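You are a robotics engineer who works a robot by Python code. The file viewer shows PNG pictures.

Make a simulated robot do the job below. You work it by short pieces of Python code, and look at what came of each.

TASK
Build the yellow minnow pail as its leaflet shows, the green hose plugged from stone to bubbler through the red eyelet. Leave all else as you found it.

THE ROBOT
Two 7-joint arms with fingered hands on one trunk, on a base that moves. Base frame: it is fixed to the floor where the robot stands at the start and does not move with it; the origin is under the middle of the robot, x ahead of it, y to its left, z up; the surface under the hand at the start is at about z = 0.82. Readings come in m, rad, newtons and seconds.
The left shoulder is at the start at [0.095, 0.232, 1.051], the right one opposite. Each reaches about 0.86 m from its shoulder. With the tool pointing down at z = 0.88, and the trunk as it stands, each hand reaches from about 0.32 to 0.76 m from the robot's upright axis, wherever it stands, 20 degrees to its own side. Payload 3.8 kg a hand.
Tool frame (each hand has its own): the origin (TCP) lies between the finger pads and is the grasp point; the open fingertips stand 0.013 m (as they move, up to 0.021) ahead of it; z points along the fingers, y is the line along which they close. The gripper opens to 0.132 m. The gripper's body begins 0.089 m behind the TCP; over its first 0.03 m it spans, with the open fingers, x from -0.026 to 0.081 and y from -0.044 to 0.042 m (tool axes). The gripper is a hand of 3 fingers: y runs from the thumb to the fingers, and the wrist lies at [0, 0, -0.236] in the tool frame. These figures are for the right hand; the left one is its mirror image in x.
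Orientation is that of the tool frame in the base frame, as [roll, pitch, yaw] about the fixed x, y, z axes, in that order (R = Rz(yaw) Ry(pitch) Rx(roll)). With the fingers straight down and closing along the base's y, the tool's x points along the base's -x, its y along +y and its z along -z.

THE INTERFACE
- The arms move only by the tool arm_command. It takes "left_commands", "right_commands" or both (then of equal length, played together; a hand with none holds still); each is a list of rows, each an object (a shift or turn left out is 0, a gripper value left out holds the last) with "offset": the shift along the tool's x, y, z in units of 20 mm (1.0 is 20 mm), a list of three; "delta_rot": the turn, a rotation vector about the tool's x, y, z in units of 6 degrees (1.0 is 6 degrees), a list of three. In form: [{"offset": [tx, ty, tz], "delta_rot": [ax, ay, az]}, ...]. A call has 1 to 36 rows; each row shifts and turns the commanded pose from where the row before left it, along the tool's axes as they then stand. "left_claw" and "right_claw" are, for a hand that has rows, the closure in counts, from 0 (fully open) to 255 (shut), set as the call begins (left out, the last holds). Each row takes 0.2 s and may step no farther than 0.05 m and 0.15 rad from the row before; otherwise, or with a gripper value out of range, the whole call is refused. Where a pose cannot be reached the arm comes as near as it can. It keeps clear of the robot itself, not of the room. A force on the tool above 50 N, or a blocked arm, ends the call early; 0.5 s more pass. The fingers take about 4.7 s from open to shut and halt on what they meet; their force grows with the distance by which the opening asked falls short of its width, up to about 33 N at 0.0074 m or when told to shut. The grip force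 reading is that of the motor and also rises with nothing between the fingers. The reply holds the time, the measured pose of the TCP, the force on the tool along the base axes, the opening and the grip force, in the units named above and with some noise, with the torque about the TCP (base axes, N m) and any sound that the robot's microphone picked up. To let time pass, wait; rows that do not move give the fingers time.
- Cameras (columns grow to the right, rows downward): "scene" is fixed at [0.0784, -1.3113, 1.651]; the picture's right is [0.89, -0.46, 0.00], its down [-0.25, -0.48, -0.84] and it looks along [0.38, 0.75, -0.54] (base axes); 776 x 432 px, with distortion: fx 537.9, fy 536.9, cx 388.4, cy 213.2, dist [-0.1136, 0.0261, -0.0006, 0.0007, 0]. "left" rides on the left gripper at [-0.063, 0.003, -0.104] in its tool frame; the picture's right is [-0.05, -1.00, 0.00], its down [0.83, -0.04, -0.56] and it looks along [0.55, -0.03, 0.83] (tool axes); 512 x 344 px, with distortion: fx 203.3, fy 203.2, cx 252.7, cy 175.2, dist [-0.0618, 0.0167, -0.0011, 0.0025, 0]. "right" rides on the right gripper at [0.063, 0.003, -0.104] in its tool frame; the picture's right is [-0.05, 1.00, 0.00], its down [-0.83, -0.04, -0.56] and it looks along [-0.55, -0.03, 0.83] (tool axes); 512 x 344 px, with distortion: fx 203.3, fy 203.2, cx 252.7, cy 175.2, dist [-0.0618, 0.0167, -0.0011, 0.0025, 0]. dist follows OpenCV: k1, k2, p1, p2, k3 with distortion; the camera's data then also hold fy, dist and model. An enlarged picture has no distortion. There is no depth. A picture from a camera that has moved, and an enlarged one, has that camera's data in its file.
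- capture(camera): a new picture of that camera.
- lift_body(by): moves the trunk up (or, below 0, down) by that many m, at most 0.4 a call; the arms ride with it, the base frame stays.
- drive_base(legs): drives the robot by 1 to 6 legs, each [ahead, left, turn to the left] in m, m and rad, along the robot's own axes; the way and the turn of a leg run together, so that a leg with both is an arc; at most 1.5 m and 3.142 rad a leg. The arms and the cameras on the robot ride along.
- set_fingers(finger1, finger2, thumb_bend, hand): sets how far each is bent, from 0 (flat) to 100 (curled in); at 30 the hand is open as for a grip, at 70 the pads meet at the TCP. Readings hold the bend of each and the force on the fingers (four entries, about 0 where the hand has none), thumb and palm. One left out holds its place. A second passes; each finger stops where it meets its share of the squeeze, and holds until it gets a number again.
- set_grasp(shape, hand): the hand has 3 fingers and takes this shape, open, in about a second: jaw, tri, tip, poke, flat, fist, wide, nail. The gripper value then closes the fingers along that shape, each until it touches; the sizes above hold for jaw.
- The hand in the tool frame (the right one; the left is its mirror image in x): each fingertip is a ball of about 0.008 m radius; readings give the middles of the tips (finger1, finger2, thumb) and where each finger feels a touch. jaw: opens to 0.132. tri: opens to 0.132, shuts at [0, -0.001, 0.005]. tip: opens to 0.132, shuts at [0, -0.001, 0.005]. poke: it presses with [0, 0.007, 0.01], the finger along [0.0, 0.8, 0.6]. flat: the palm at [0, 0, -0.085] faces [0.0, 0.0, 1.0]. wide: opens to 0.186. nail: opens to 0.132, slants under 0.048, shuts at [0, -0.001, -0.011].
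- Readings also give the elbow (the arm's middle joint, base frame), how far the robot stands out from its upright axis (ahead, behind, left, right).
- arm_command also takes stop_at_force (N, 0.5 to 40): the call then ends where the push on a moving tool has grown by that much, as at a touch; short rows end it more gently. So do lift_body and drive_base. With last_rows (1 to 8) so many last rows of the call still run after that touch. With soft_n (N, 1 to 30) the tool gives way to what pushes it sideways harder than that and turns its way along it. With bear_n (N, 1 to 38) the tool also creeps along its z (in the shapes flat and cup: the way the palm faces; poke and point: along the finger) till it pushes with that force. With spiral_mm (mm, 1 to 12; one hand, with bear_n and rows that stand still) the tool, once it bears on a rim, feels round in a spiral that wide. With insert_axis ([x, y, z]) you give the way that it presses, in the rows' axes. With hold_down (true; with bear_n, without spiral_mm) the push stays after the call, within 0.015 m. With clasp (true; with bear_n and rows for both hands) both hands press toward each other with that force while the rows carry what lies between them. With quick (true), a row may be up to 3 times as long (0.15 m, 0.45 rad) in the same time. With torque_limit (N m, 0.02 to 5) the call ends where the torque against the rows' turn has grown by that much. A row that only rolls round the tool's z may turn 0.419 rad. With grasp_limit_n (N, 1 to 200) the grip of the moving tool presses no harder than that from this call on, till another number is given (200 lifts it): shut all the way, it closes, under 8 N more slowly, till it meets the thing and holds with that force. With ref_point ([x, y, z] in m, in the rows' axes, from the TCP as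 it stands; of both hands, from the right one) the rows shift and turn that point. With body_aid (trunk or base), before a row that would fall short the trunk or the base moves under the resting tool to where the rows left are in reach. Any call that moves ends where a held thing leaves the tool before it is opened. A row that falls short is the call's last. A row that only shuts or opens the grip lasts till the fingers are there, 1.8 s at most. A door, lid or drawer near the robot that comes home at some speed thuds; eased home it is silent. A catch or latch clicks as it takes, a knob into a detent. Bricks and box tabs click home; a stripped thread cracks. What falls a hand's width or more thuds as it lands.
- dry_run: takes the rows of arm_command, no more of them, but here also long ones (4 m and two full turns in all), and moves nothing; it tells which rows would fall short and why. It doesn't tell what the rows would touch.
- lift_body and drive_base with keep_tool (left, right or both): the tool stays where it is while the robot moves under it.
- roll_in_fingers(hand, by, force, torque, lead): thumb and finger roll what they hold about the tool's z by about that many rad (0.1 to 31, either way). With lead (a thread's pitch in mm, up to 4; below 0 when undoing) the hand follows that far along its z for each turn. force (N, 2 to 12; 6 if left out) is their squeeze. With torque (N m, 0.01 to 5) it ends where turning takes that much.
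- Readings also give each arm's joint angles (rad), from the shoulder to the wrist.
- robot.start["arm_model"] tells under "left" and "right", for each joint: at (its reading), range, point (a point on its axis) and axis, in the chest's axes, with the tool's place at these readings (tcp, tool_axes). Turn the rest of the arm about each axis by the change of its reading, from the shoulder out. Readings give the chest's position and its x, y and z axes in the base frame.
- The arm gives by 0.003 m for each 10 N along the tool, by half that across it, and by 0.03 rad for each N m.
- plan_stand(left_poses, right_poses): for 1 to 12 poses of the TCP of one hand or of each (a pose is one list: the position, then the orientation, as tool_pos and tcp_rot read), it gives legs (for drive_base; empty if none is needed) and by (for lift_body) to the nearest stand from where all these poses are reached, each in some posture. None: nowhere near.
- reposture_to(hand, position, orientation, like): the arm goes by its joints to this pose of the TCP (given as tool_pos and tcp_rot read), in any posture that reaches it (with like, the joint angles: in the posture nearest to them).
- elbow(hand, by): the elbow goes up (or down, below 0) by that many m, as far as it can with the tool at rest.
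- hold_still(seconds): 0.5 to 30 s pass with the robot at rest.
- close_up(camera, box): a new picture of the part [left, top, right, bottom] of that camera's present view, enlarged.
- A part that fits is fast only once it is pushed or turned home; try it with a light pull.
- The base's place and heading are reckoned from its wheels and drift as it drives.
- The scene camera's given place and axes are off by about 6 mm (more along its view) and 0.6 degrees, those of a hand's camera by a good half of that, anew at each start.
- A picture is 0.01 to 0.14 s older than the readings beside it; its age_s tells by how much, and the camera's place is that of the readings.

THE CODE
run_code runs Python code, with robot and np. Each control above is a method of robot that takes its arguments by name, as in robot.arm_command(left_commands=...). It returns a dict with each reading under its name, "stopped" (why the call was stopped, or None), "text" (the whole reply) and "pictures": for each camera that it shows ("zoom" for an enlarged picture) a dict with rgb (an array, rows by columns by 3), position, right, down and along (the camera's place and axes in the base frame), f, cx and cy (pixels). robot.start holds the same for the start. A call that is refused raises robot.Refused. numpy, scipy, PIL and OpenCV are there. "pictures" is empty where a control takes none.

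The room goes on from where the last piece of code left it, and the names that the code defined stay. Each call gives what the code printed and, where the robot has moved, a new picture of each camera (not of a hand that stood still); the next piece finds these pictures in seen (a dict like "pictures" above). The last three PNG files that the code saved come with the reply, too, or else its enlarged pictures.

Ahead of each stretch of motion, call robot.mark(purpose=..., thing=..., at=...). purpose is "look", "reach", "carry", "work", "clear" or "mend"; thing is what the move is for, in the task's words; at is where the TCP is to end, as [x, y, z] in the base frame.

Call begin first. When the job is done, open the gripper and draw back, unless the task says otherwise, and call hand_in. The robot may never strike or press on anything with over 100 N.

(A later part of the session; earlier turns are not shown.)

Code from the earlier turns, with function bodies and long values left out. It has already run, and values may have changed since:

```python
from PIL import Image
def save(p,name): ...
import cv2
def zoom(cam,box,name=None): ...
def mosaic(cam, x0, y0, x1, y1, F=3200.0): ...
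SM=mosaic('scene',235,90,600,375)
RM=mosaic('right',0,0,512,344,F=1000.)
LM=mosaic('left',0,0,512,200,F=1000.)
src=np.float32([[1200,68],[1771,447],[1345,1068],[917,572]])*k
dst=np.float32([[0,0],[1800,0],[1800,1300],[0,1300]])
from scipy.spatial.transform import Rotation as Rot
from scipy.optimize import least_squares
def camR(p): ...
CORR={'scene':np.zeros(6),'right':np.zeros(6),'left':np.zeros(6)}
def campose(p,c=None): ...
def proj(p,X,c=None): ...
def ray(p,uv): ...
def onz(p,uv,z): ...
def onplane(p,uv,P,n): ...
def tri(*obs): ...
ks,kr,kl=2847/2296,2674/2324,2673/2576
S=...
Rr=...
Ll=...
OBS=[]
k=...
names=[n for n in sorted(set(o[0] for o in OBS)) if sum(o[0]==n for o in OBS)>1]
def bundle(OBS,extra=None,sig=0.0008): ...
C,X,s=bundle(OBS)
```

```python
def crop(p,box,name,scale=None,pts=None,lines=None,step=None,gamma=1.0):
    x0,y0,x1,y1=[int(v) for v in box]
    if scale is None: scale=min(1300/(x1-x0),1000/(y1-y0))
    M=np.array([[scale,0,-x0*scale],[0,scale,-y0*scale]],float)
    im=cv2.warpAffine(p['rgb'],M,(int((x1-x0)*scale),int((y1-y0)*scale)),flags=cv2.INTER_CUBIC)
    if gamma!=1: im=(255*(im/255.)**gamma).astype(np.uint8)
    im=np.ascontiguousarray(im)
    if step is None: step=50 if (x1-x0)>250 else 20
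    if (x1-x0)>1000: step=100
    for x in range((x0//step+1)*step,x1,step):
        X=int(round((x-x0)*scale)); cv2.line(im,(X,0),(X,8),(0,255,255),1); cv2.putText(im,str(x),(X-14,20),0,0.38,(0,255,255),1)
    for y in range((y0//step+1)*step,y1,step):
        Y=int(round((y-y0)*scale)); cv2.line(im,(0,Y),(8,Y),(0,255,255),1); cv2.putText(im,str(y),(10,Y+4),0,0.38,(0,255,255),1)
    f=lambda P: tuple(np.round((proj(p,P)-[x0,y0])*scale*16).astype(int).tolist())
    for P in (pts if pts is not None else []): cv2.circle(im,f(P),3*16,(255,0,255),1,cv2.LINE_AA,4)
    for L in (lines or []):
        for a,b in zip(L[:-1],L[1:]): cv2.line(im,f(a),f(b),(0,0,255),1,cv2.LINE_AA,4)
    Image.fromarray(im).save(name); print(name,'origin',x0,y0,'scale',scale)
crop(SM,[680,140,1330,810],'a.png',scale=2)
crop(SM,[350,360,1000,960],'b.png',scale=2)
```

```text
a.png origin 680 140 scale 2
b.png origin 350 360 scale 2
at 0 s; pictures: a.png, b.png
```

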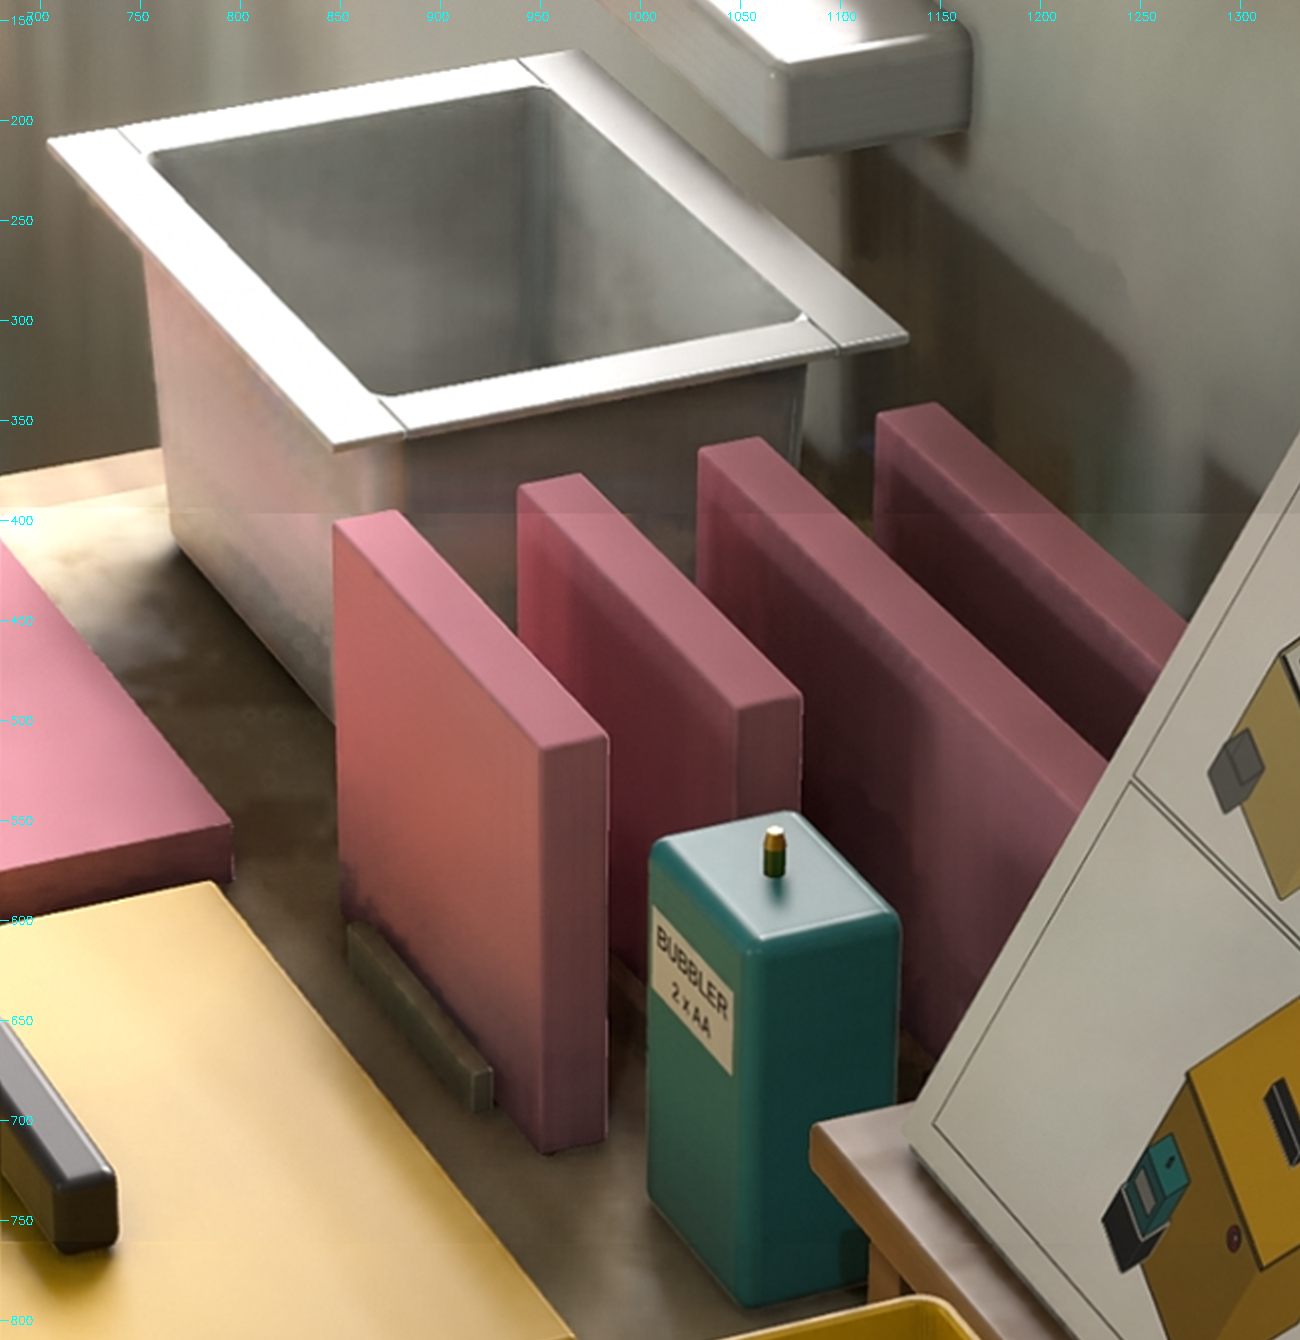

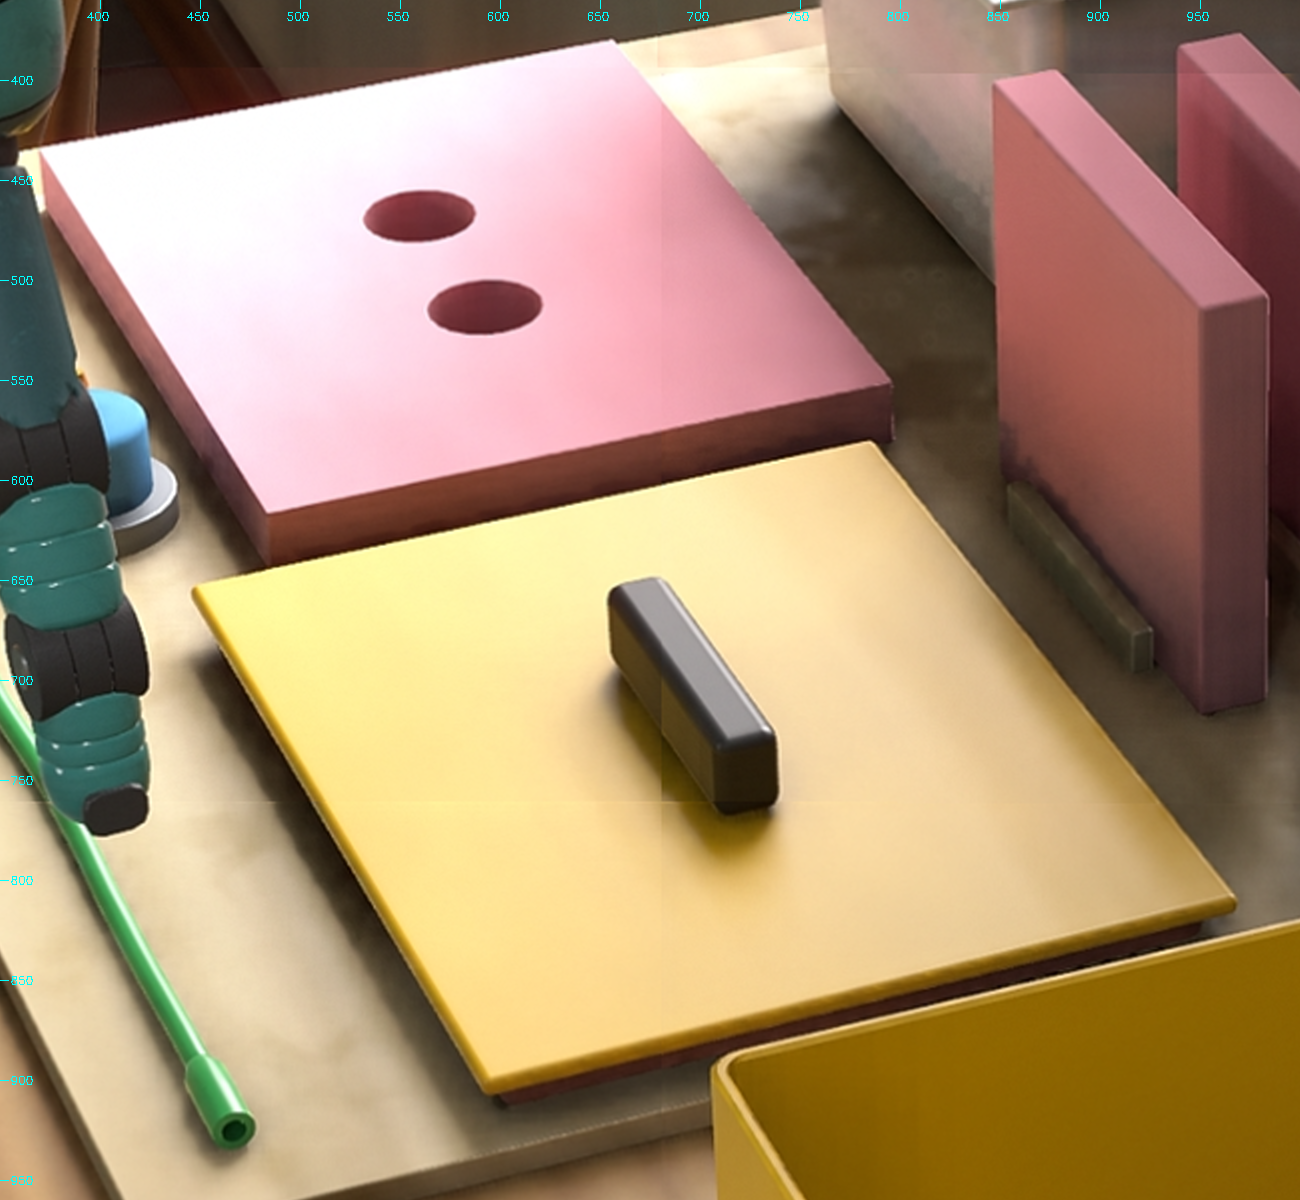

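```python
A=lambda u,v:np.array([680+u/2,140+v/2]); B=lambda u,v:np.array([350+u/2,360+v/2])
zt=0.8295
def above(p,uv,P):
    o,d=ray(p,uv); t=((P[:2]-o[:2])@d[:2])/(d[:2]@d[:2]); return o+t*d
b=onz(SM,A(540,1153),zt); t=above(SM,A(541,751),b); print('foam1',b,t)
b=onz(SM,A(607,1139),zt); t=above(SM,A(609,737),b); print('foam1',b,t)
zf=t[2]
for n,c in dict(s1=[(333,521),(396,510),(609,737),(541,751)],s2=[(518,485),(580,474),(802,695),(737,709)],l1=[(698,449),(760,437),(1108,763),(1079,811)],l2=[(876,414),(936,402),(1186,622),(1160,668)]).items():
    print(n,[onz(SM,A(*q),zf)[:2] for q in c])
print('floor',[onz(SM,B(*q),zt+.02)[:2] for q in [(38,147),(268,514),(892,383),(612,40)]])
print('holes',[onz(SM,B(*q),zt+.02)[:2] for q in [(419,216),(485,307),(363,219),(476,213),(428,310),(542,304)]])
b=onz(SM,B(893,440),zt); print(b,above(SM,B(892,383),b))
print('lid',[onz(SM,B(*q),.8445)[:2] for q in [(191,587),(488,1085),(1238,900),(872,441)]])
b=onz(SM,B(748,811),.8445); t=above(SM,B(748,735),b); print('handle',b,t,[onz(SM,B(*q),t[2])[:2] for q in [(607,586),(662,575),(779,730),(716,742)]])
b=onz(SM,A(746,1310),zt); t=above(SM,A(752,942),b); print('bubbler',b,t,[onz(SM,A(*q),t[2])[:2] for q in [(648,838),(792,808),(903,910),(752,942)]], onz(SM,A(774,874),t[2]),above(SM,A(775,829),onz(SM,A(774,874),t[2])))
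for z in (0.94,0.945,0.95,0.955):
    Q=np.array([onz(SM,A(*q),z)[:2] for q in [(47,141),(334,446),(909,335),(574,50)]]); I=np.array([onz(SM,A(*q),z)[:2] for q in [(143,153),(379,398),(806,316),(546,84)]])
    print(z,Q.tolist(),np.linalg.norm(Q-np.roll(Q,1,0),axis=1),np.linalg.norm(I-np.roll(I,1,0),axis=1),I)
print('liner bottom',onz(SM,A(171,535),zt),onz(SM,A(334,722),zt))
print('pail',[onz(SM,np.array(S[n])*ks,0.9968) for n in ('pFL','pFR','pBR','pBL')])
print('hose',[onz(LM,np.array(q)*kl,zt+.005) for q in [(668,427),(752,438),(1820,570),(1890,578),(700,416),(696,446),(900,447),(898,465)]])
print('stone',[onz(LM,np.array(q)*kl,zt+.03) for q in [(1076,345),(1182,350)]],[onz(LM,np.array(q)*kl,zt+.006) for q in [(1069,335),(1206,345)]])
crop(RM,[2300,720,2600,920],'a.png',scale=4)
crop(RM,[340,900,560,1060],'b.png',scale=5)
crop(SM,[580,1120,1000,1420],'c.png',scale=3)
```

```text
foam1 [ 0.6793 -0.1497  0.8295] [ 0.6795 -0.1499  0.9396]
foam1 [ 0.6966 -0.1516  0.8295] [ 0.6966 -0.1515  0.9398]
s1 [array([ 0.6887, -0.0205]), array([ 0.7053, -0.0223]), array([ 0.6966, -0.1515]), array([ 0.6794, -0.1503])]
s2 [array([ 0.7386, -0.0239]), array([ 0.7553, -0.0256]), array([ 0.7466, -0.1542]), array([ 0.7297, -0.1533])]
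l1 [array([ 0.7884, -0.0267]), array([ 0.8057, -0.0279]), array([ 0.7929, -0.2162]), array([ 0.775 , -0.2326])]
l2 [array([ 0.8386, -0.0299]), array([ 0.8558, -0.0309]), array([ 0.8469, -0.1645]), array([ 0.8287, -0.1817])]
floor [array([0.5171, 0.229 ]), array([0.5025, 0.0114]), array([0.6681, 0.0002]), array([0.6827, 0.2172])]
holes [array([0.5946, 0.1425]), array([0.591 , 0.0866]), array([0.5807, 0.1479]), array([0.6089, 0.1371]), array([0.5771, 0.092 ]), array([0.6049, 0.0812])]
[0.6703 0.0054 0.8295] [0.6705 0.0053 0.8464]
lid [array([ 0.476, -0.005]), array([ 0.4607, -0.2346]), array([ 0.639 , -0.2459]), array([ 0.6544, -0.0167])]
handle [ 0.5556 -0.1605  0.8445] [ 0.5564 -0.1609  0.8653] [array([ 0.5538, -0.0843]), array([ 0.5675, -0.0857]), array([ 0.5636, -0.1622]), array([ 0.5486, -0.1602])]
bubbler [ 0.69   -0.233   0.8295] [ 0.6897 -0.2328  0.9283] [array([ 0.6916, -0.1801]), array([ 0.728, -0.183]), array([ 0.7269, -0.236 ]), array([ 0.6897, -0.2328])] [ 0.7092 -0.2082  0.9283] [ 0.7092 -0.2082  0.9401]
0.94 [[0.7214974665262733, 0.22916877175607753], [0.7074013887808467, 0.017247035690482138], [0.8699610203709612, 0.00719555952836437], [0.8822950158155989, 0.2191966880363081]] [0.1611 0.2124 0.1629 0.2124] [0.1221 0.1723 0.1221 0.1711] [[0.7417 0.2091]
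 [0.73   0.0372]
 [0.8519 0.03  ]
 [0.8636 0.2007]]
0.945 [[0.7169408675261955, 0.218300819510304], [0.7029441129770201, 0.007872317559991737], [0.8643583236576765, -0.002108334309191884], [0.8766054118170228, 0.20839900067174644]] [0.16   0.2109 0.1617 0.2109] [0.1213 0.1711 0.1213 0.1699] [[0.737  0.1984]
 [0.7254 0.0277]
 [0.8464 0.0205]
 [0.858  0.1901]]
0.95 [[0.7123842685261175, 0.20743286726453025], [0.6984868371731934, -0.0015024005704986632], [0.8587556269443917, -0.011412228146748138], [0.8709158078184467, 0.19760131330718433]] [0.1588 0.2094 0.1606 0.2094] [0.1204 0.1698 0.1204 0.1687] [[0.7323 0.1877]
 [0.7208 0.0182]
 [0.8409 0.0111]
 [0.8525 0.1794]]
0.955 [[0.7078276695260396, 0.19656491501875695], [0.6940295613693669, -0.010877118700989064], [0.8531529302311068, -0.020716121984304392], [0.8652262038198706, 0.18680362594262245]] [0.1577 0.2079 0.1594 0.2079] [0.1196 0.1686 0.1195 0.1675] [[0.7276 0.1769]
 [0.7161 0.0087]
 [0.8355 0.0016]
 [0.8469 0.1687]]
liner bottom [0.7393 0.1938 0.8295] [0.7313 0.071  0.8295]
pail [array([ 0.4269, -0.4481,  0.9968]), array([ 0.4079, -0.6733,  0.9968]), array([ 0.5804, -0.6846,  0.9968]), array([ 0.5971, -0.4636,  0.9968])]
hose [array([0.4379, 0.2195, 0.8345]), array([0.4359, 0.1919, 0.8345]), array([ 0.4109, -0.1902,  0.8345]), array([ 0.4094, -0.2173,  0.8345]), array([0.4419, 0.2077, 0.8345]), array([0.4323, 0.2117, 0.8345]), array([0.4357, 0.1418, 0.8345]), array([0.4298, 0.1435, 0.8345])]
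stone [array([0.4719, 0.0747, 0.8595]), array([0.4723, 0.0425, 0.8595])] [array([0.4725, 0.0812, 0.8355]), array([0.472 , 0.0368, 0.8355])]
a.png origin 2300 720 scale 4
b.png origin 340 900 scale 5
c.png origin 580 1120 scale 3
at 0 s; pictures: a.png, b.png, c.png
```

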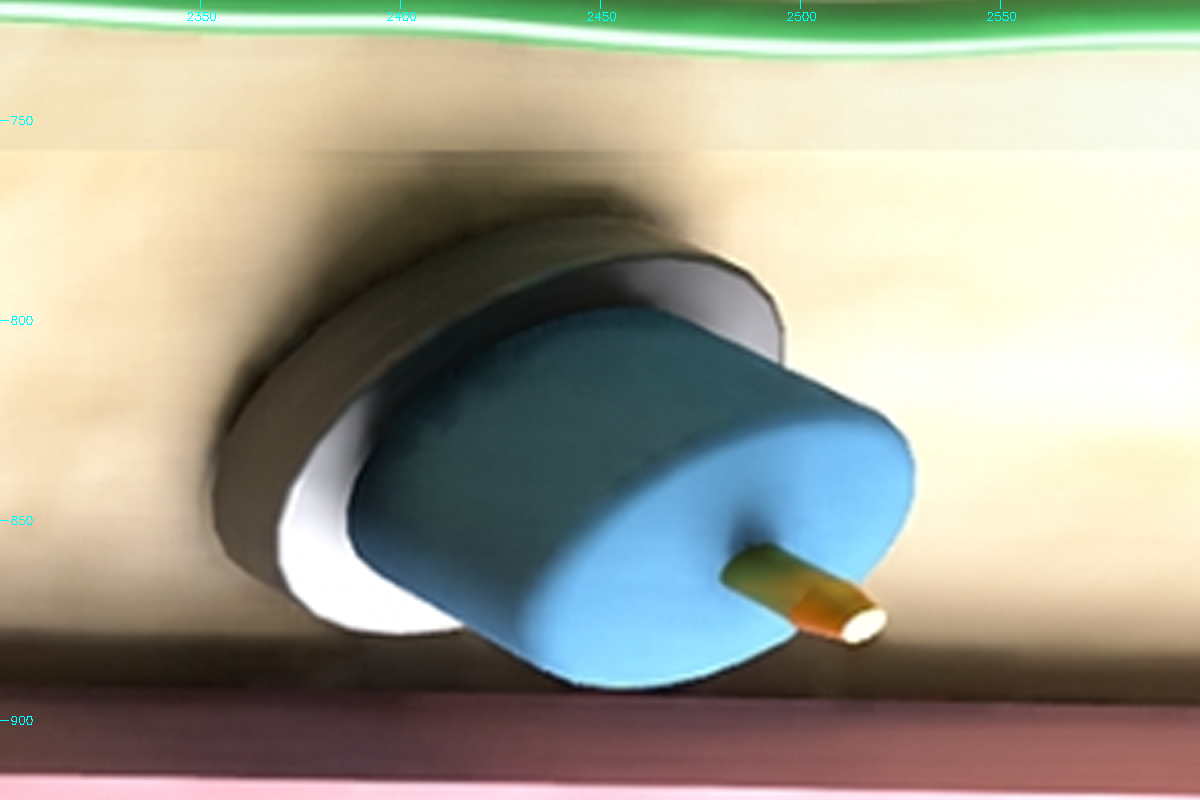

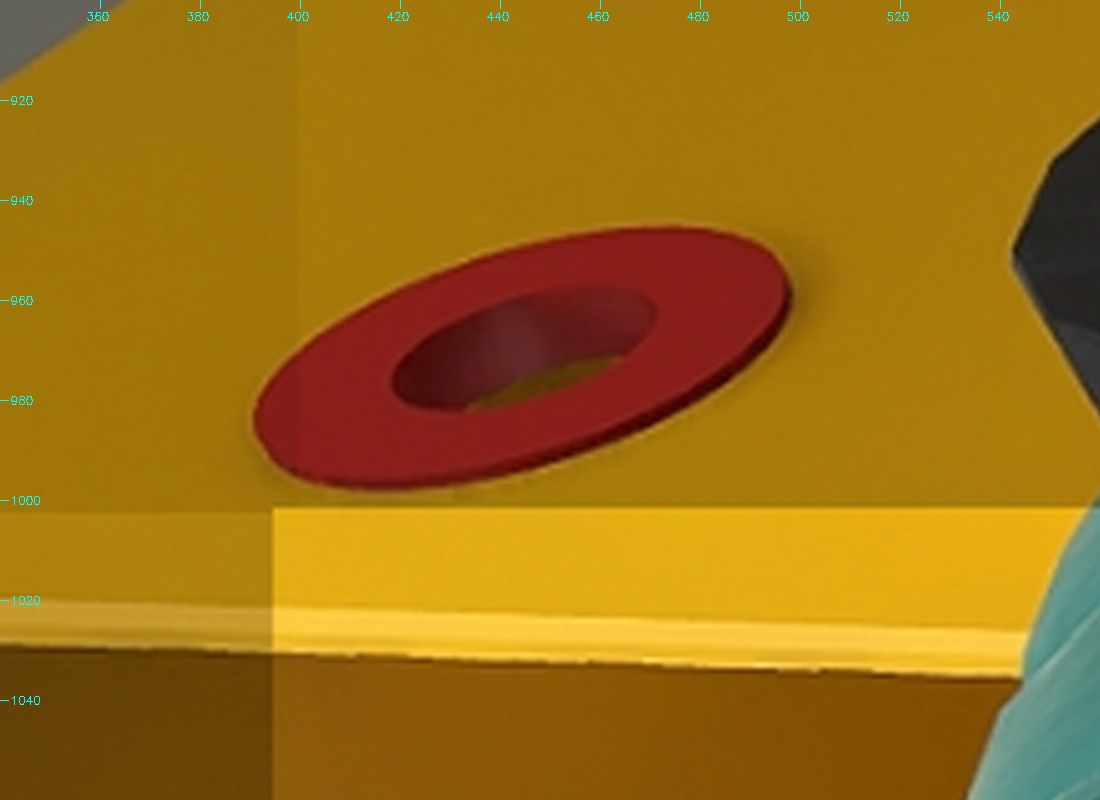

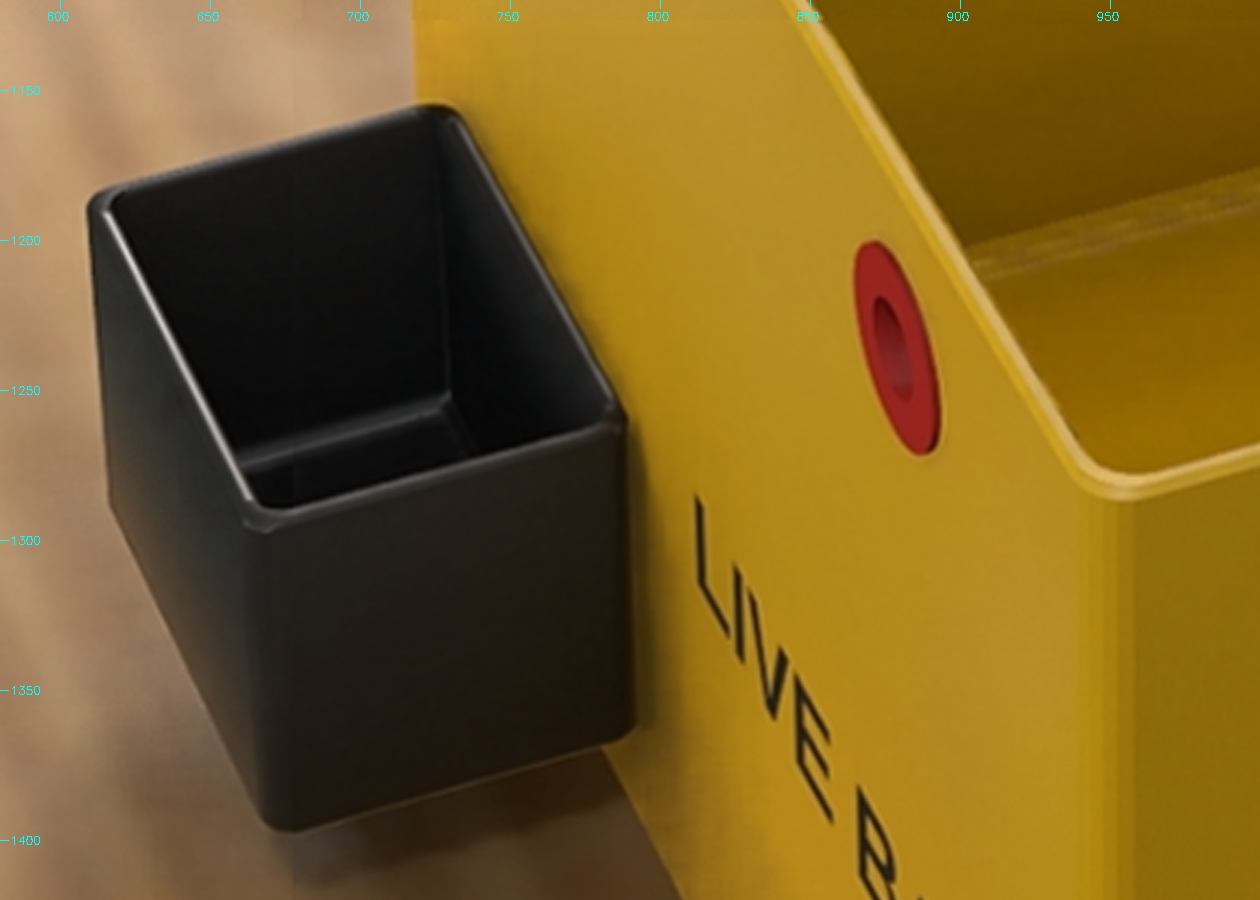

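```python
AM=robot.start['arm_model']; ST=dict(robot.start)
def fk(h,q,chest=None,full=False):
    m=AM[h]; R=np.eye(3); t=np.zeros(3); P=[];Ax=[]
    for i in range(7):
        a=np.array(m['axis'][i]); a=a/np.linalg.norm(a); p=np.array(m['point'][i])
        P.append(R@p+t);Ax.append(R@a)
        Ri=cv2.Rodrigues(a*(q[i]-m['at'][i]))[0]
        t=R@(p-Ri@p)+t; R=R@Ri
    cp,cR=chest if chest is not None else chest_now()
    p=cR@(R@np.array(m['tcp'])+t)+cp; Rt=cR@R@TA[h]
    if full: return p,Rt,np.array(P)@cR.T+cp,np.array(Ax)@cR.T
    return p,Rt
def chest_now(): return np.array(ST['chest position']),np.array(ST['chest axes']).T
TA={h:np.array(AM[h]['tool_axes']).T for h in AM}
for h in AM: print(fk(h,ST[h+'_joint angles'],full=True))
def Rz(a): return Rot.from_euler('z',a,degrees=True).as_matrix()
def Ry(a): return Rot.from_euler('y',a,degrees=True).as_matrix()
def Rx(a): return Rot.from_euler('x',a,degrees=True).as_matrix()
D0=np.diag([-1.,1,-1])
def rpy(R): return Rot.from_matrix(R).as_euler('xyz')
def pose6(p,R): return [float(v) for v in list(p)+list(rpy(R))]
ps=[pose6([.593,.114,.85],Rz(10)@D0),pose6([.84,-.14,.93],Rz(86)@D0),pose6([.795,.118,.92],Rz(86)@D0),pose6([.503,-.567,1.12],Rz(86)@D0),pose6([.503,-.567,.85],Rz(10)@D0)]
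print(robot.plan_stand(right_poses=ps))
print(robot.plan_stand(right_poses=[ps[0],ps[4]]))
print(robot.plan_stand(right_poses=[ps[0],ps[1],ps[3],ps[4]]))
z=zoom('scene',[20,200,420,432],'a.png'); z['cam']='scene'; ZK=z
print('shelf',onz(SM,np.array((1327,1245))*ks,.822),above(SM,np.array((1345,1118))*ks,onz(SM,np.array((1327,1245))*ks,.822)))
print('shelf corner',tri((SM,np.array((876,568))*ks),(RM,np.array((1359,1150))*kr)))
print('leaf corner',tri((SM,np.array((917,572))*ks),(RM,np.array((1324,1177))*kr)))
print('table back',onz(SM,np.array((1727,1156))*ks,.822))
print('leaf top',onplane(SM,np.array((1200,68))*ks,[.68,-.3,0],np.array([.087,1,0])))
```

```text
(array([0.4387, 0.0102, 1.0925]), array([[-1.0001, -0.0004, -0.0003],
       [-0.0004,  1.    , -0.0012],
       [ 0.0003, -0.0012, -1.    ]]), array([[0.0657, 0.1741, 1.028 ],
       [0.094 , 0.2323, 1.0518],
       [0.1796, 0.2527, 1.0922],
       [0.3803, 0.2727, 1.1975],
       [0.4167, 0.1944, 1.2474],
       [0.4388, 0.0105, 1.3289],
       [0.4388, 0.0103, 1.2739]]), array([[-0.148 , -0.9553, -0.2558],
       [-0.3844, -0.1828,  0.9049],
       [-0.8839, -0.2102, -0.4179],
       [ 0.4657, -0.311 , -0.8285],
       [-0.1092,  0.9089, -0.4026],
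       [ 0.9929,  0.1191, -0.0005],
       [ 0.0003,  0.0012,  1.    ]]))
(array([ 0.321 , -0.3748,  1.0908]), array([[-1.    ,  0.0001, -0.0001],
       [ 0.0002,  1.    ,  0.0002],
       [ 0.0001,  0.0003, -1.    ]]), array([[ 0.0657, -0.1737,  1.028 ],
       [ 0.0888, -0.2387,  1.0295],
       [ 0.0778, -0.3204,  1.0802],
       [ 0.0763, -0.5043,  1.2142],
       [ 0.1583, -0.4772,  1.2639],
       [ 0.321 , -0.3748,  1.3271],
       [ 0.321 , -0.3748,  1.272 ]]), array([[ 0.148 , -0.9553,  0.2558],
       [-0.7422, -0.2782, -0.6098],
       [-0.1137, -0.8442,  0.5238],
       [-0.5652,  0.4885,  0.6647],
       [ 0.8042,  0.506 ,  0.3119],
       [ 0.5327, -0.8463, -0.0003],
       [-0.0001,  0.0002, -1.    ]]))
{'stopped': None, 'text': 'legs: None\nby: None', 'legs': None, 'by': None, 'pictures': {}}
{'stopped': None, 'text': 'legs: [[0.0, 0.0, 0.524]]\nby: 0.0', 'legs': [[0.0, 0.0, 0.524]], 'by': 0.0, 'pictures': {}}
{'stopped': None, 'text': 'legs: None\nby: None', 'legs': None, 'by': None, 'pictures': {}}
shelf [ 0.6491 -0.7291  0.822 ] [ 0.6482 -0.7283  0.8959]
shelf corner (array([ 0.6759, -0.2852,  0.9116]), [0.0002, 0.0002])
leaf corner (array([ 0.6908, -0.304 ,  0.9161]), [0.0007, 0.0007])
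table back [ 0.8403 -0.7688  0.822 ]
leaf top [ 0.84   -0.3139  1.1762]
at 0 s; pictures: scene, a.png
```

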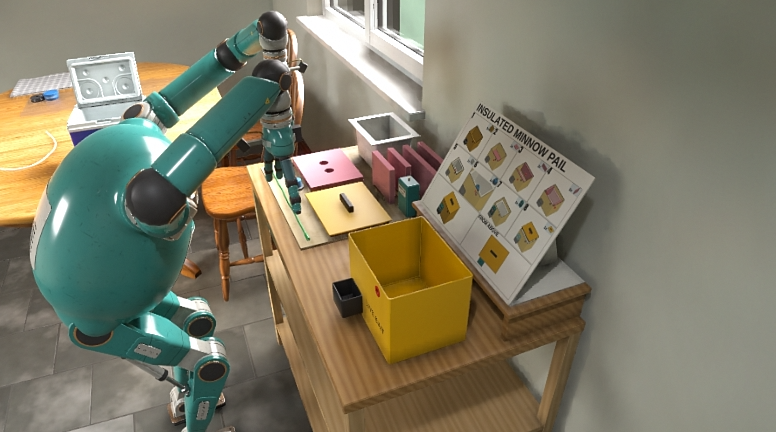

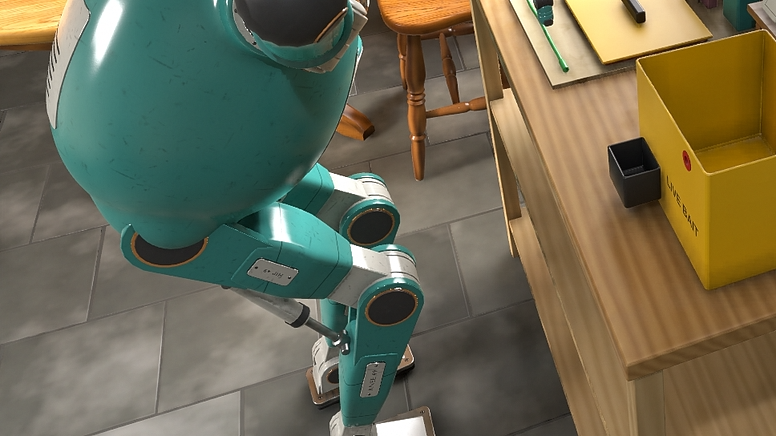

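```python
print('knee',tri((ZK,(392,307)),(LM,np.array((1446,792))*kl)))
def ik(h,p,R,q0,chest=None,w=0.02):
    rg=np.array(AM[h]['range']); lo=rg[:,0]+.03; hi=rg[:,1]-.03
    q=np.clip(np.array(q0,float),lo,hi)
    for it in range(80):
        pp,RR,P,Ax=fk(h,q,chest,True)
        e=np.r_[p-pp,0.3*cv2.Rodrigues(R@RR.T)[0].ravel()]
        if np.linalg.norm(e)<3e-4: break
        J=np.r_[np.cross(Ax,pp-P).T,0.3*Ax.T]
        for k in range(3):
            dq=J.T@np.linalg.solve(J@J.T+w*w*np.eye(6),e)
            bad=((q+dq<lo)&(q<=lo+1e-6))|((q+dq>hi)&(q>=hi-1e-6))
            if not bad.any(): break
            J[:,bad]=0
        dq*=min(1,0.3/max(1e-9,abs(dq).max()))
        q=np.clip(q+dq,lo,hi)
    return q,np.linalg.norm(e)
for name,kw in dict(
 a=dict(right_poses=[pose6([.84,-.14,.93],Rz(86)@D0)]),
 a2=dict(right_poses=[pose6([.84,-.14,.93],Rz(86)@D0),pose6([.84,-.14,1.06],Rz(86)@D0),pose6([.503,-.567,1.12],Rz(86)@D0)]),
 a3=dict(right_poses=[pose6([.84,-.14,.93],Rz(86)@D0),pose6([.503,-.567,1.12],Rz(86)@D0)]),
 b=dict(left_poses=[pose6([.84,-.14,.93],Rz(86)@D0)]),
 c=dict(left_poses=[pose6([.795,.118,.92],Rz(86)@D0)]),
 d=dict(right_poses=[pose6([.795,.118,.92],Rz(86)@D0)]),
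 e=dict(right_poses=[pose6([.795,.118,.92],Ry(-25)@Rz(86)@D0),pose6([.503,-.567,1.12],Ry(-25)@Rz(86)@D0)]),
 f=dict(right_poses=[pose6([.593,.114,.85],Rz(10)@D0)]),
 ).items():
    print(name,robot.plan_stand(**kw)['text'].replace('\n',' '))
def cur(h): return np.array(ST[h+'_tool_pos']),Rot.from_euler('xyz',ST[h+'_tcp_rot']).as_matrix()
def row(p0,R0,p1,R1):
    return dict(offset=(R0.T@(np.array(p1)-p0)/0.02).tolist(),delta_rot=(np.degrees(Rot.from_matrix(R0.T@R1).as_rotvec())/6).tolist())
p0,R0=cur('right')
for p,R in [([.593,.114,.85],Rz(10)@D0),([.84,-.14,.93],Rz(86)@D0),([.84,-.14,.93],Rz(-94)@D0),([.503,-.567,1.12],Rz(86)@D0)]:
    print(robot.dry_run(right_commands=[row(p0,R0,p,R)])['text'])
```

```text
knee (array([ 0.0945, -0.1551,  0.4244]), [0.001, 0.001])
a legs: [[0.075, 0.15, 0.0], [0.0, 0.0, 1.047]] by: 0.1
a2 legs: None by: None
a3 legs: None by: None
b legs: [[0.075, 0.15, 0.0], [0.0, 0.0, -1.571]] by: 0.1
c legs: [[0.075, 0.15, 0.0], [0.0, 0.0, -1.047]] by: 0.1
d legs: [[0.075, 0.15, 0.0], [0.0, 0.0, 1.047]] by: 0.0
e legs: [[0.0, -0.075, 0.0], [0.0, 0.0, 1.047]] by: 0.1
f legs: [[0.075, 0.15, 0.0]] by: 0.0
right hand would fall short: row 1 (row 1: joint 2 at its end (1 is at the shoulder); short by 0.327 m and 0.105 rad; another posture of the arm reaches the last pose; with body_aid the robot looks for a place from which the rows are in reach)
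right fingertips at the last pose, as now bent (base frame): [[0.569, 0.183, 0.845], [0.593, 0.187, 0.845], [0.607, 0.038, 0.846]]
right hand would fall short: row 1 (row 1: joint 2 at its end (1 is at the shoulder); short by 0.326 m and 0.838 rad; no clear posture reaches the last pose from here; it does with the base 0.2 m ahead and 0.0 to the left; with body_aid the robot looks for a place from which the rows are in reach)
right fingertips at the last pose, as now bent (base frame): [[0.766, -0.149, 0.926], [0.768, -0.125, 0.926], [0.915, -0.147, 0.927]]
right hand would fall short: row 1 (row 1: joint 2 at its end (1 is at the shoulder); short by 0.326 m and 0.908 rad; no clear posture reaches the last pose from here; it does with the base 0.2 m ahead and 0.0 to the left; with body_aid the robot looks for a place from which the rows are in reach)
right fingertips at the last pose, as now bent (base frame): [[0.915, -0.135, 0.926], [0.913, -0.159, 0.926], [0.766, -0.137, 0.927]]
right hand would fall short: row 1 (row 1: joint 6, 7 at its end (1 is at the shoulder); short by 0.045 m and 0.262 rad; another posture of the arm reaches the last pose; with body_aid the robot looks for a place from which the rows are in reach)
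right fingertips at the last pose, as now bent (base frame): [[0.428, -0.576, 1.115], [0.43, -0.552, 1.115], [0.578, -0.574, 1.117]]
at 0 s; pictures: scene
```

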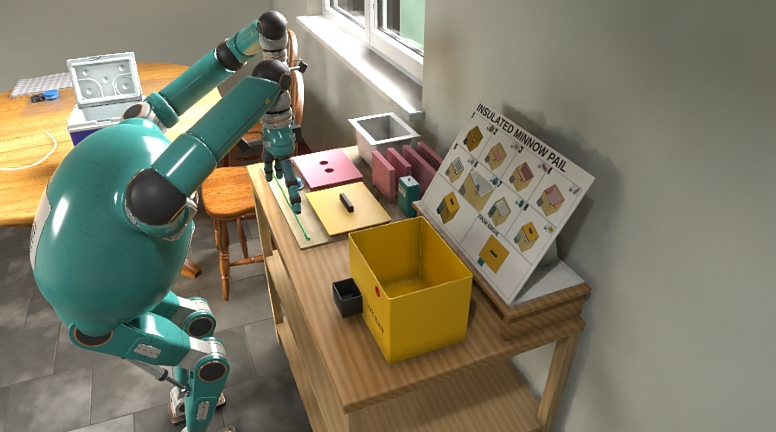

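```python
import time
p0,R0=cur('right')
sh=np.array([.09,-.24,1.04])
for el in (70,40,10,-20):
    d=Ry(-el)@np.array([1.,0,0]); R=Ry(-90-el)@D0
    for L in (.84,.87,.90,.93,.96,1.0):
        t0=time.time()
        tx=robot.dry_run(right_commands=[row(p0,R0,sh+L*d,R)])['text'].split('\n')[0]
        print(el,L,tx[tx.find('rad;'):][:170],round(time.time()-t0,1))
```

```text
70 0.84 rad; another posture of the arm reaches the last pose; with body_aid the robot looks for a place from which the rows are in reach) 0.4
70 0.87 rad; the last pose is in reach with the trunk moved by 0.05 m; with body_aid the robot looks for a place from which the rows are in reach) 0.4
70 0.9 rad; the last pose is in reach with the trunk moved by 0.1 m; with body_aid the robot looks for a place from which the rows are in reach) 0.4
70 0.93 rad; the last pose is in reach with the trunk moved by 0.1 m; with body_aid the robot looks for a place from which the rows are in reach) 0.4
70 0.96 rad; the last pose is in reach with the trunk moved by 0.1 m; with body_aid the robot looks for a place from which the rows are in reach) 0.4
70 1.0 rad; no clear posture reaches the last pose from here; with body_aid the robot looks for a place from which the rows are in reach) 0.7
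40 0.84 rad; another posture of the arm reaches the last pose; with body_aid the robot looks for a place from which the rows are in reach) 0.3
40 0.87 rad; another posture of the arm reaches the last pose; with body_aid the robot looks for a place from which the rows are in reach) 0.3
40 0.9 rad; the last pose is in reach with the trunk moved by 0.1 m; with body_aid the robot looks for a place from which the rows are in reach) 0.4
40 0.93 rad; no clear posture reaches the last pose from here; it does with the base 0.2 m ahead and 0.0 to the left; with body_aid the robot looks for a place from which the row 0.5
40 0.96 rad; no clear posture reaches the last pose from here; it does with the base 0.2 m ahead and 0.0 to the left; with body_aid the robot looks for a place from which the row 0.5
40 1.0 rad; no clear posture reaches the last pose from here; it does with the base 0.3 m ahead and 0.0 to the left; with body_aid the robot looks for a place from which the row 0.5
10 0.84 rad; another posture of the arm reaches the last pose; with body_aid the robot looks for a place from which the rows are in reach) 0.3
10 0.87 rad; no clear posture reaches the last pose from here; it does with the base 0.1 m ahead and 0.0 to the left; with body_aid the robot looks for a place from which the row 0.4
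10 0.9 rad; no clear posture reaches the last pose from here; it does with the base 0.1 m ahead and 0.0 to the left; with body_aid the robot looks for a place from which the row 0.4
10 0.93 rad; no clear posture reaches the last pose from here; it does with the base 0.2 m ahead and 0.0 to the left; with body_aid the robot looks for a place from which the row 0.4
10 0.96 rad; no clear posture reaches the last pose from here; it does with the base 0.2 m ahead and 0.0 to the left; with body_aid the robot looks for a place from which the row 0.4
10 1.0 rad; no clear posture reaches the last pose from here; it does with the base 0.2 m ahead and 0.0 to the left; with body_aid the robot looks for a place from which the row 0.4
-20 0.84 rad; another posture of the arm reaches the last pose; with body_aid the robot looks for a place from which the rows are in reach) 0.3
-20 0.87 rad; the last pose is in reach with the trunk moved by -0.15 m; with body_aid the robot looks for a place from which the rows are in reach) 0.3
-20 0.9 rad; the last pose is in reach with the trunk moved by -0.2 m; with body_aid the robot looks for a place from which the rows are in reach) 0.3
-20 0.93 rad; the last pose is in reach with the trunk moved by -0.15 m; with body_aid the robot looks for a place from which the rows are in reach) 0.3
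-20 0.96 rad; the last pose is in reach with the trunk moved by -0.25 m; with body_aid the robot looks for a place from which the rows are in reach) 0.3
-20 1.0 rad; no clear posture reaches the last pose from here; it does with the base 0.1 m ahead and 0.0 to the left and the trunk moved by -0.3; with body_aid the robot looks fo 0.4
at 0 s; pictures: scene
```

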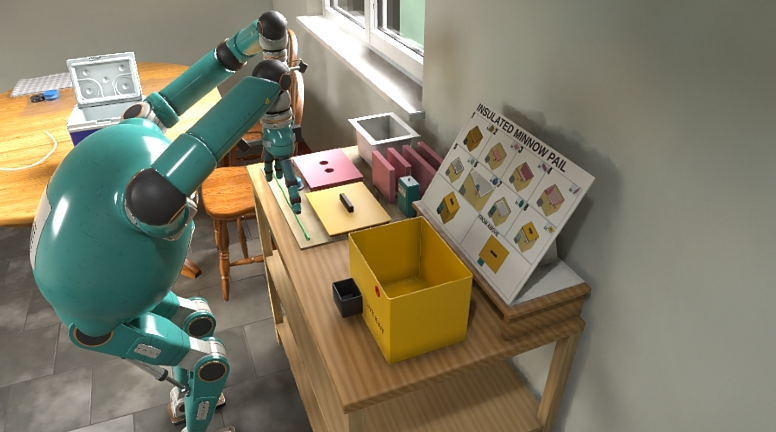

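```python
p0,R0=cur('right')
def ontool(p,uv,x,pose):
    P=onplane(p,uv,pose[0]+pose[1][:,0]*x,pose[1][:,0]); return pose[1].T@(P-pose[0])
for n,uv,x in [('f PIP',(1910,840),.0245),('f PIP edge',(2056,890),.024),('f DIP',(1803,665),.023),('f DIP edge',(1892,685),.023),('t PIP',(499,980),.0135),('t pip edge',(366,1035),.013),('t DIP',(560,796),.012),('t dip edge',(472,826),.012)]:
    print(n,ontool(RM,np.array(uv)*kr,x,(p0,R0)))
c0=(np.array(ST['chest position'])-[-.0044,-.0018,0],np.array(ST['chest axes']).T)
def chest_at(x,y,hd,dz): return (Rz(hd)@c0[0]+[x,y,dz],Rz(hd)@c0[1])
rng=np.random.default_rng(0)
def best(h,p,R,ch,n=10):
    rg=np.array(AM[h]['range']); b=None
    for i in range(n):
        q0=rg[:,0]+(rg[:,1]-rg[:,0])*rng.uniform(.15,.85,7)
        q,e=ik(h,np.array(p,float),R,q0,ch)
        if e<1e-3:
            m=np.minimum(q-rg[:,0],rg[:,1]-q).min()
            if b is None or m>b[0]: b=(round(m,2),q.round(2))
    return b
T=dict(floor=([.593,.114,.85],0),floorup=([.593,.114,1.03],0),l2=([.84,-.14,.93],86),l2up=([.82,-.14,1.08],86),liner=([.795,.118,.92],86),linerup=([.78,.11,1.06],86),pailup=([.503,-.567,1.12],86),pailR=([.5,-.63,1.12],0),paillow=([.503,-.567,.85],0))
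for st in [(.09,-.34,-30,.12),(.10,-.32,-35,.12),(.11,-.36,-25,.12)]:
    ch=chest_at(*st); print(st, fk('left',ST['left_joint angles'],ch,True)[2][1])
    for n,(p,yw) in T.items(): print('  ',n,best('left',p,Rz(yw)@D0,ch))
```

```text
f PIP [ 0.0245  0.0525 -0.0553]
f PIP edge [ 0.024   0.0584 -0.0605]
f DIP [ 0.023   0.0642 -0.0246]
f DIP edge [ 0.023   0.0695 -0.0296]
t PIP [ 0.0135 -0.0551 -0.053 ]
t pip edge [ 0.013  -0.0627 -0.058 ]
t DIP [ 0.012  -0.0687 -0.0223]
t dip edge [ 0.012  -0.0753 -0.0277]
(0.09, -0.34, -30, 0.12) [ 0.2923 -0.1865  1.1718]
   floor (np.float64(0.48), array([-0.52,  1.09,  0.94,  1.8 , -1.74,  1.53, -1.32]))
   floorup (np.float64(0.11), array([-0.68,  1.22,  1.48,  1.76,  1.64, -1.9 ,  1.84]))
   l2 (np.float64(0.4), array([ 2.04,  0.48,  1.79,  1.19,  1.61,  1.61, -0.77]))
   l2up (np.float64(0.31), array([-0.71,  2.25,  1.27,  0.96, -1.22,  1.7 ,  0.38]))
   liner (np.float64(0.7), array([ 1.4 ,  1.87, -1.44,  0.9 , -0.99,  1.31, -0.22]))
   linerup (np.float64(0.3), array([ 2.22,  1.11,  1.7 ,  0.9 , -1.79, -1.71,  2.05]))
   pailup (np.float64(0.08), array([ 2.89,  0.77, -1.98,  1.61,  2.39, -1.34, -1.57]))
   pailR (np.float64(0.12), array([ 2.32,  0.56, -1.09,  1.33, -1.37,  1.89,  0.3 ]))
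   paillow (np.float64(0.56), array([ 1.9 ,  0.7 , -1.39,  1.76, -1.69,  1.45,  0.43]))
(0.1, -0.32, -35, 0.12) [ 0.3149 -0.1847  1.1718]
   floor (np.float64(0.47), array([ 1.74,  0.89,  2.1 ,  1.89, -1.39, -1.53, -0.25]))
   floorup (np.float64(0.36), array([ 2.17,  1.01,  1.59,  1.86, -1.81, -1.65, -0.23]))
   l2 (np.float64(0.45), array([ 1.09,  1.65, -0.55,  1.31, -1.5 ,  1.56,  0.55]))
   l2up (np.float64(0.4), array([-0.12,  2.15,  0.56,  1.17, -1.07,  1.61,  0.45]))
   liner (np.float64(0.52), array([ 0.75,  2.05, -1.11,  1.06, -0.68,  1.14, -0.27]))
   linerup (np.float64(0.37), array([ 1.73,  2.15, -1.4 ,  1.07, -1.2 ,  1.64, -0.1 ]))
   pailup (np.float64(0.29), array([ 2.68,  0.88, -1.68,  1.65, -0.96,  1.5 ,  1.79]))
   pailR (np.float64(0.03), array([ 2.24,  0.57, -0.97,  1.37,  1.69, -1.97, -2.76]))
   paillow (np.float64(0.24), array([ 2.52,  0.6 , -2.23,  1.79,  2.01, -0.75, -2.76]))
(0.11, -0.36, -25, 0.12) [ 0.2982 -0.1894  1.1718]
   floor (np.float64(0.54), array([-0.52,  1.18,  0.89,  1.8 , -1.7 ,  1.47, -1.33]))
   floorup (np.float64(0.15), array([ 1.99,  0.84,  1.56,  1.8 , -1.67, -1.86, -0.21]))
   l2 (np.float64(0.54), array([ 1.73,  1.53, -1.28,  1.22, -1.4 ,  1.47,  0.47]))
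   l2up (np.float64(0.26), array([-0.86,  2.3 ,  1.53,  0.98,  1.82, -1.74, -2.74]))
   liner (np.float64(0.48), array([ 0.71,  1.68, -0.28,  0.89, -1.44,  1.53, -0.13]))
   linerup (np.float64(0.48), array([ 2.45,  1.06,  1.93,  0.93,  1.  ,  1.53, -1.04]))
   pailup (np.float64(0.1), array([ 2.27,  0.65, -1.01,  1.63, -1.31,  1.91,  1.93]))
   pailR (np.float64(0.21), array([ 2.41,  0.51, -1.19,  1.36, -1.28,  1.8 ,  0.31]))
   paillow (np.float64(0.58), array([ 1.94,  0.62, -1.43,  1.78, -1.68,  1.43,  0.46]))
at 0 s; pictures: none, as the robot has not moved
```

```python
print(tri((SM,np.array((167,836))*ks),(RM,np.array((1990,375))*kr)))
print(tri((SM,np.array((221,1162))*ks),(RM,np.array((1742,327))*kr)))
print(onz(RM,np.array((742,316))*kr,.44),onz(RM,np.array((871,288))*kr,.15))
for uv in [(1374,28),(1468,28),(1578,22),(1665,12)]: print(onz(RM,np.array(uv)*kr,.02))
for uv in [(408,345),(415,366),(429,408),(316,405),(307,370)]: print(onz(ZK,uv,.02))
for uv in [(1385,735),(1165,722)]: print('knee front',onz(LM,np.array(uv)*kl,.40))
print('door',onz(RM,np.array((372,214))*kr,0),'chair leg',onz(RM,np.array((2065,163))*kr,0))
print('sill',[onplane(SM,A(*uv),[.925,.2,0],np.array([1,-.087,0])) for uv in [(970,125),(970,40)]])
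P=onplane(SM,A(940,20),[.925,.2,0],np.array([1,-.087,0])); print(P,onz(SM,A(780,65),P[2]))
```

```text
(array([0.3854, 0.2584, 0.4599]), [0.0013, 0.0013])
(array([0.3841, 0.2529, 0.127 ]), [0.0003, 0.0003])
[ 0.3034 -0.6928  0.44  ] [ 0.3018 -0.6746  0.15  ]
[ 0.1044 -0.1463  0.02  ]
[ 0.109  -0.0504  0.02  ]
[0.1097 0.0607 0.02  ]
[0.1062 0.1471 0.02  ]
[0.1085 0.1112 0.02  ]
[0.1097 0.0524 0.02  ]
[ 0.1118 -0.0578  0.02  ]
[-0.0837  0.0514  0.02  ]
[-0.0878  0.1443  0.02  ]
knee front [ 0.1374 -0.0976  0.4   ]
knee front [0.14   0.0995 0.4   ]
door [ 0.2086 -1.2705  0.    ] chair leg [0.2523 0.6334 0.    ]
sill [array([0.9119, 0.0489, 0.975 ]), array([0.912 , 0.0508, 0.9983])]
[0.9136 0.0691 0.997 ] [0.8606 0.0619 0.997 ]
at 0 s; pictures: none, as the robot has not moved
```

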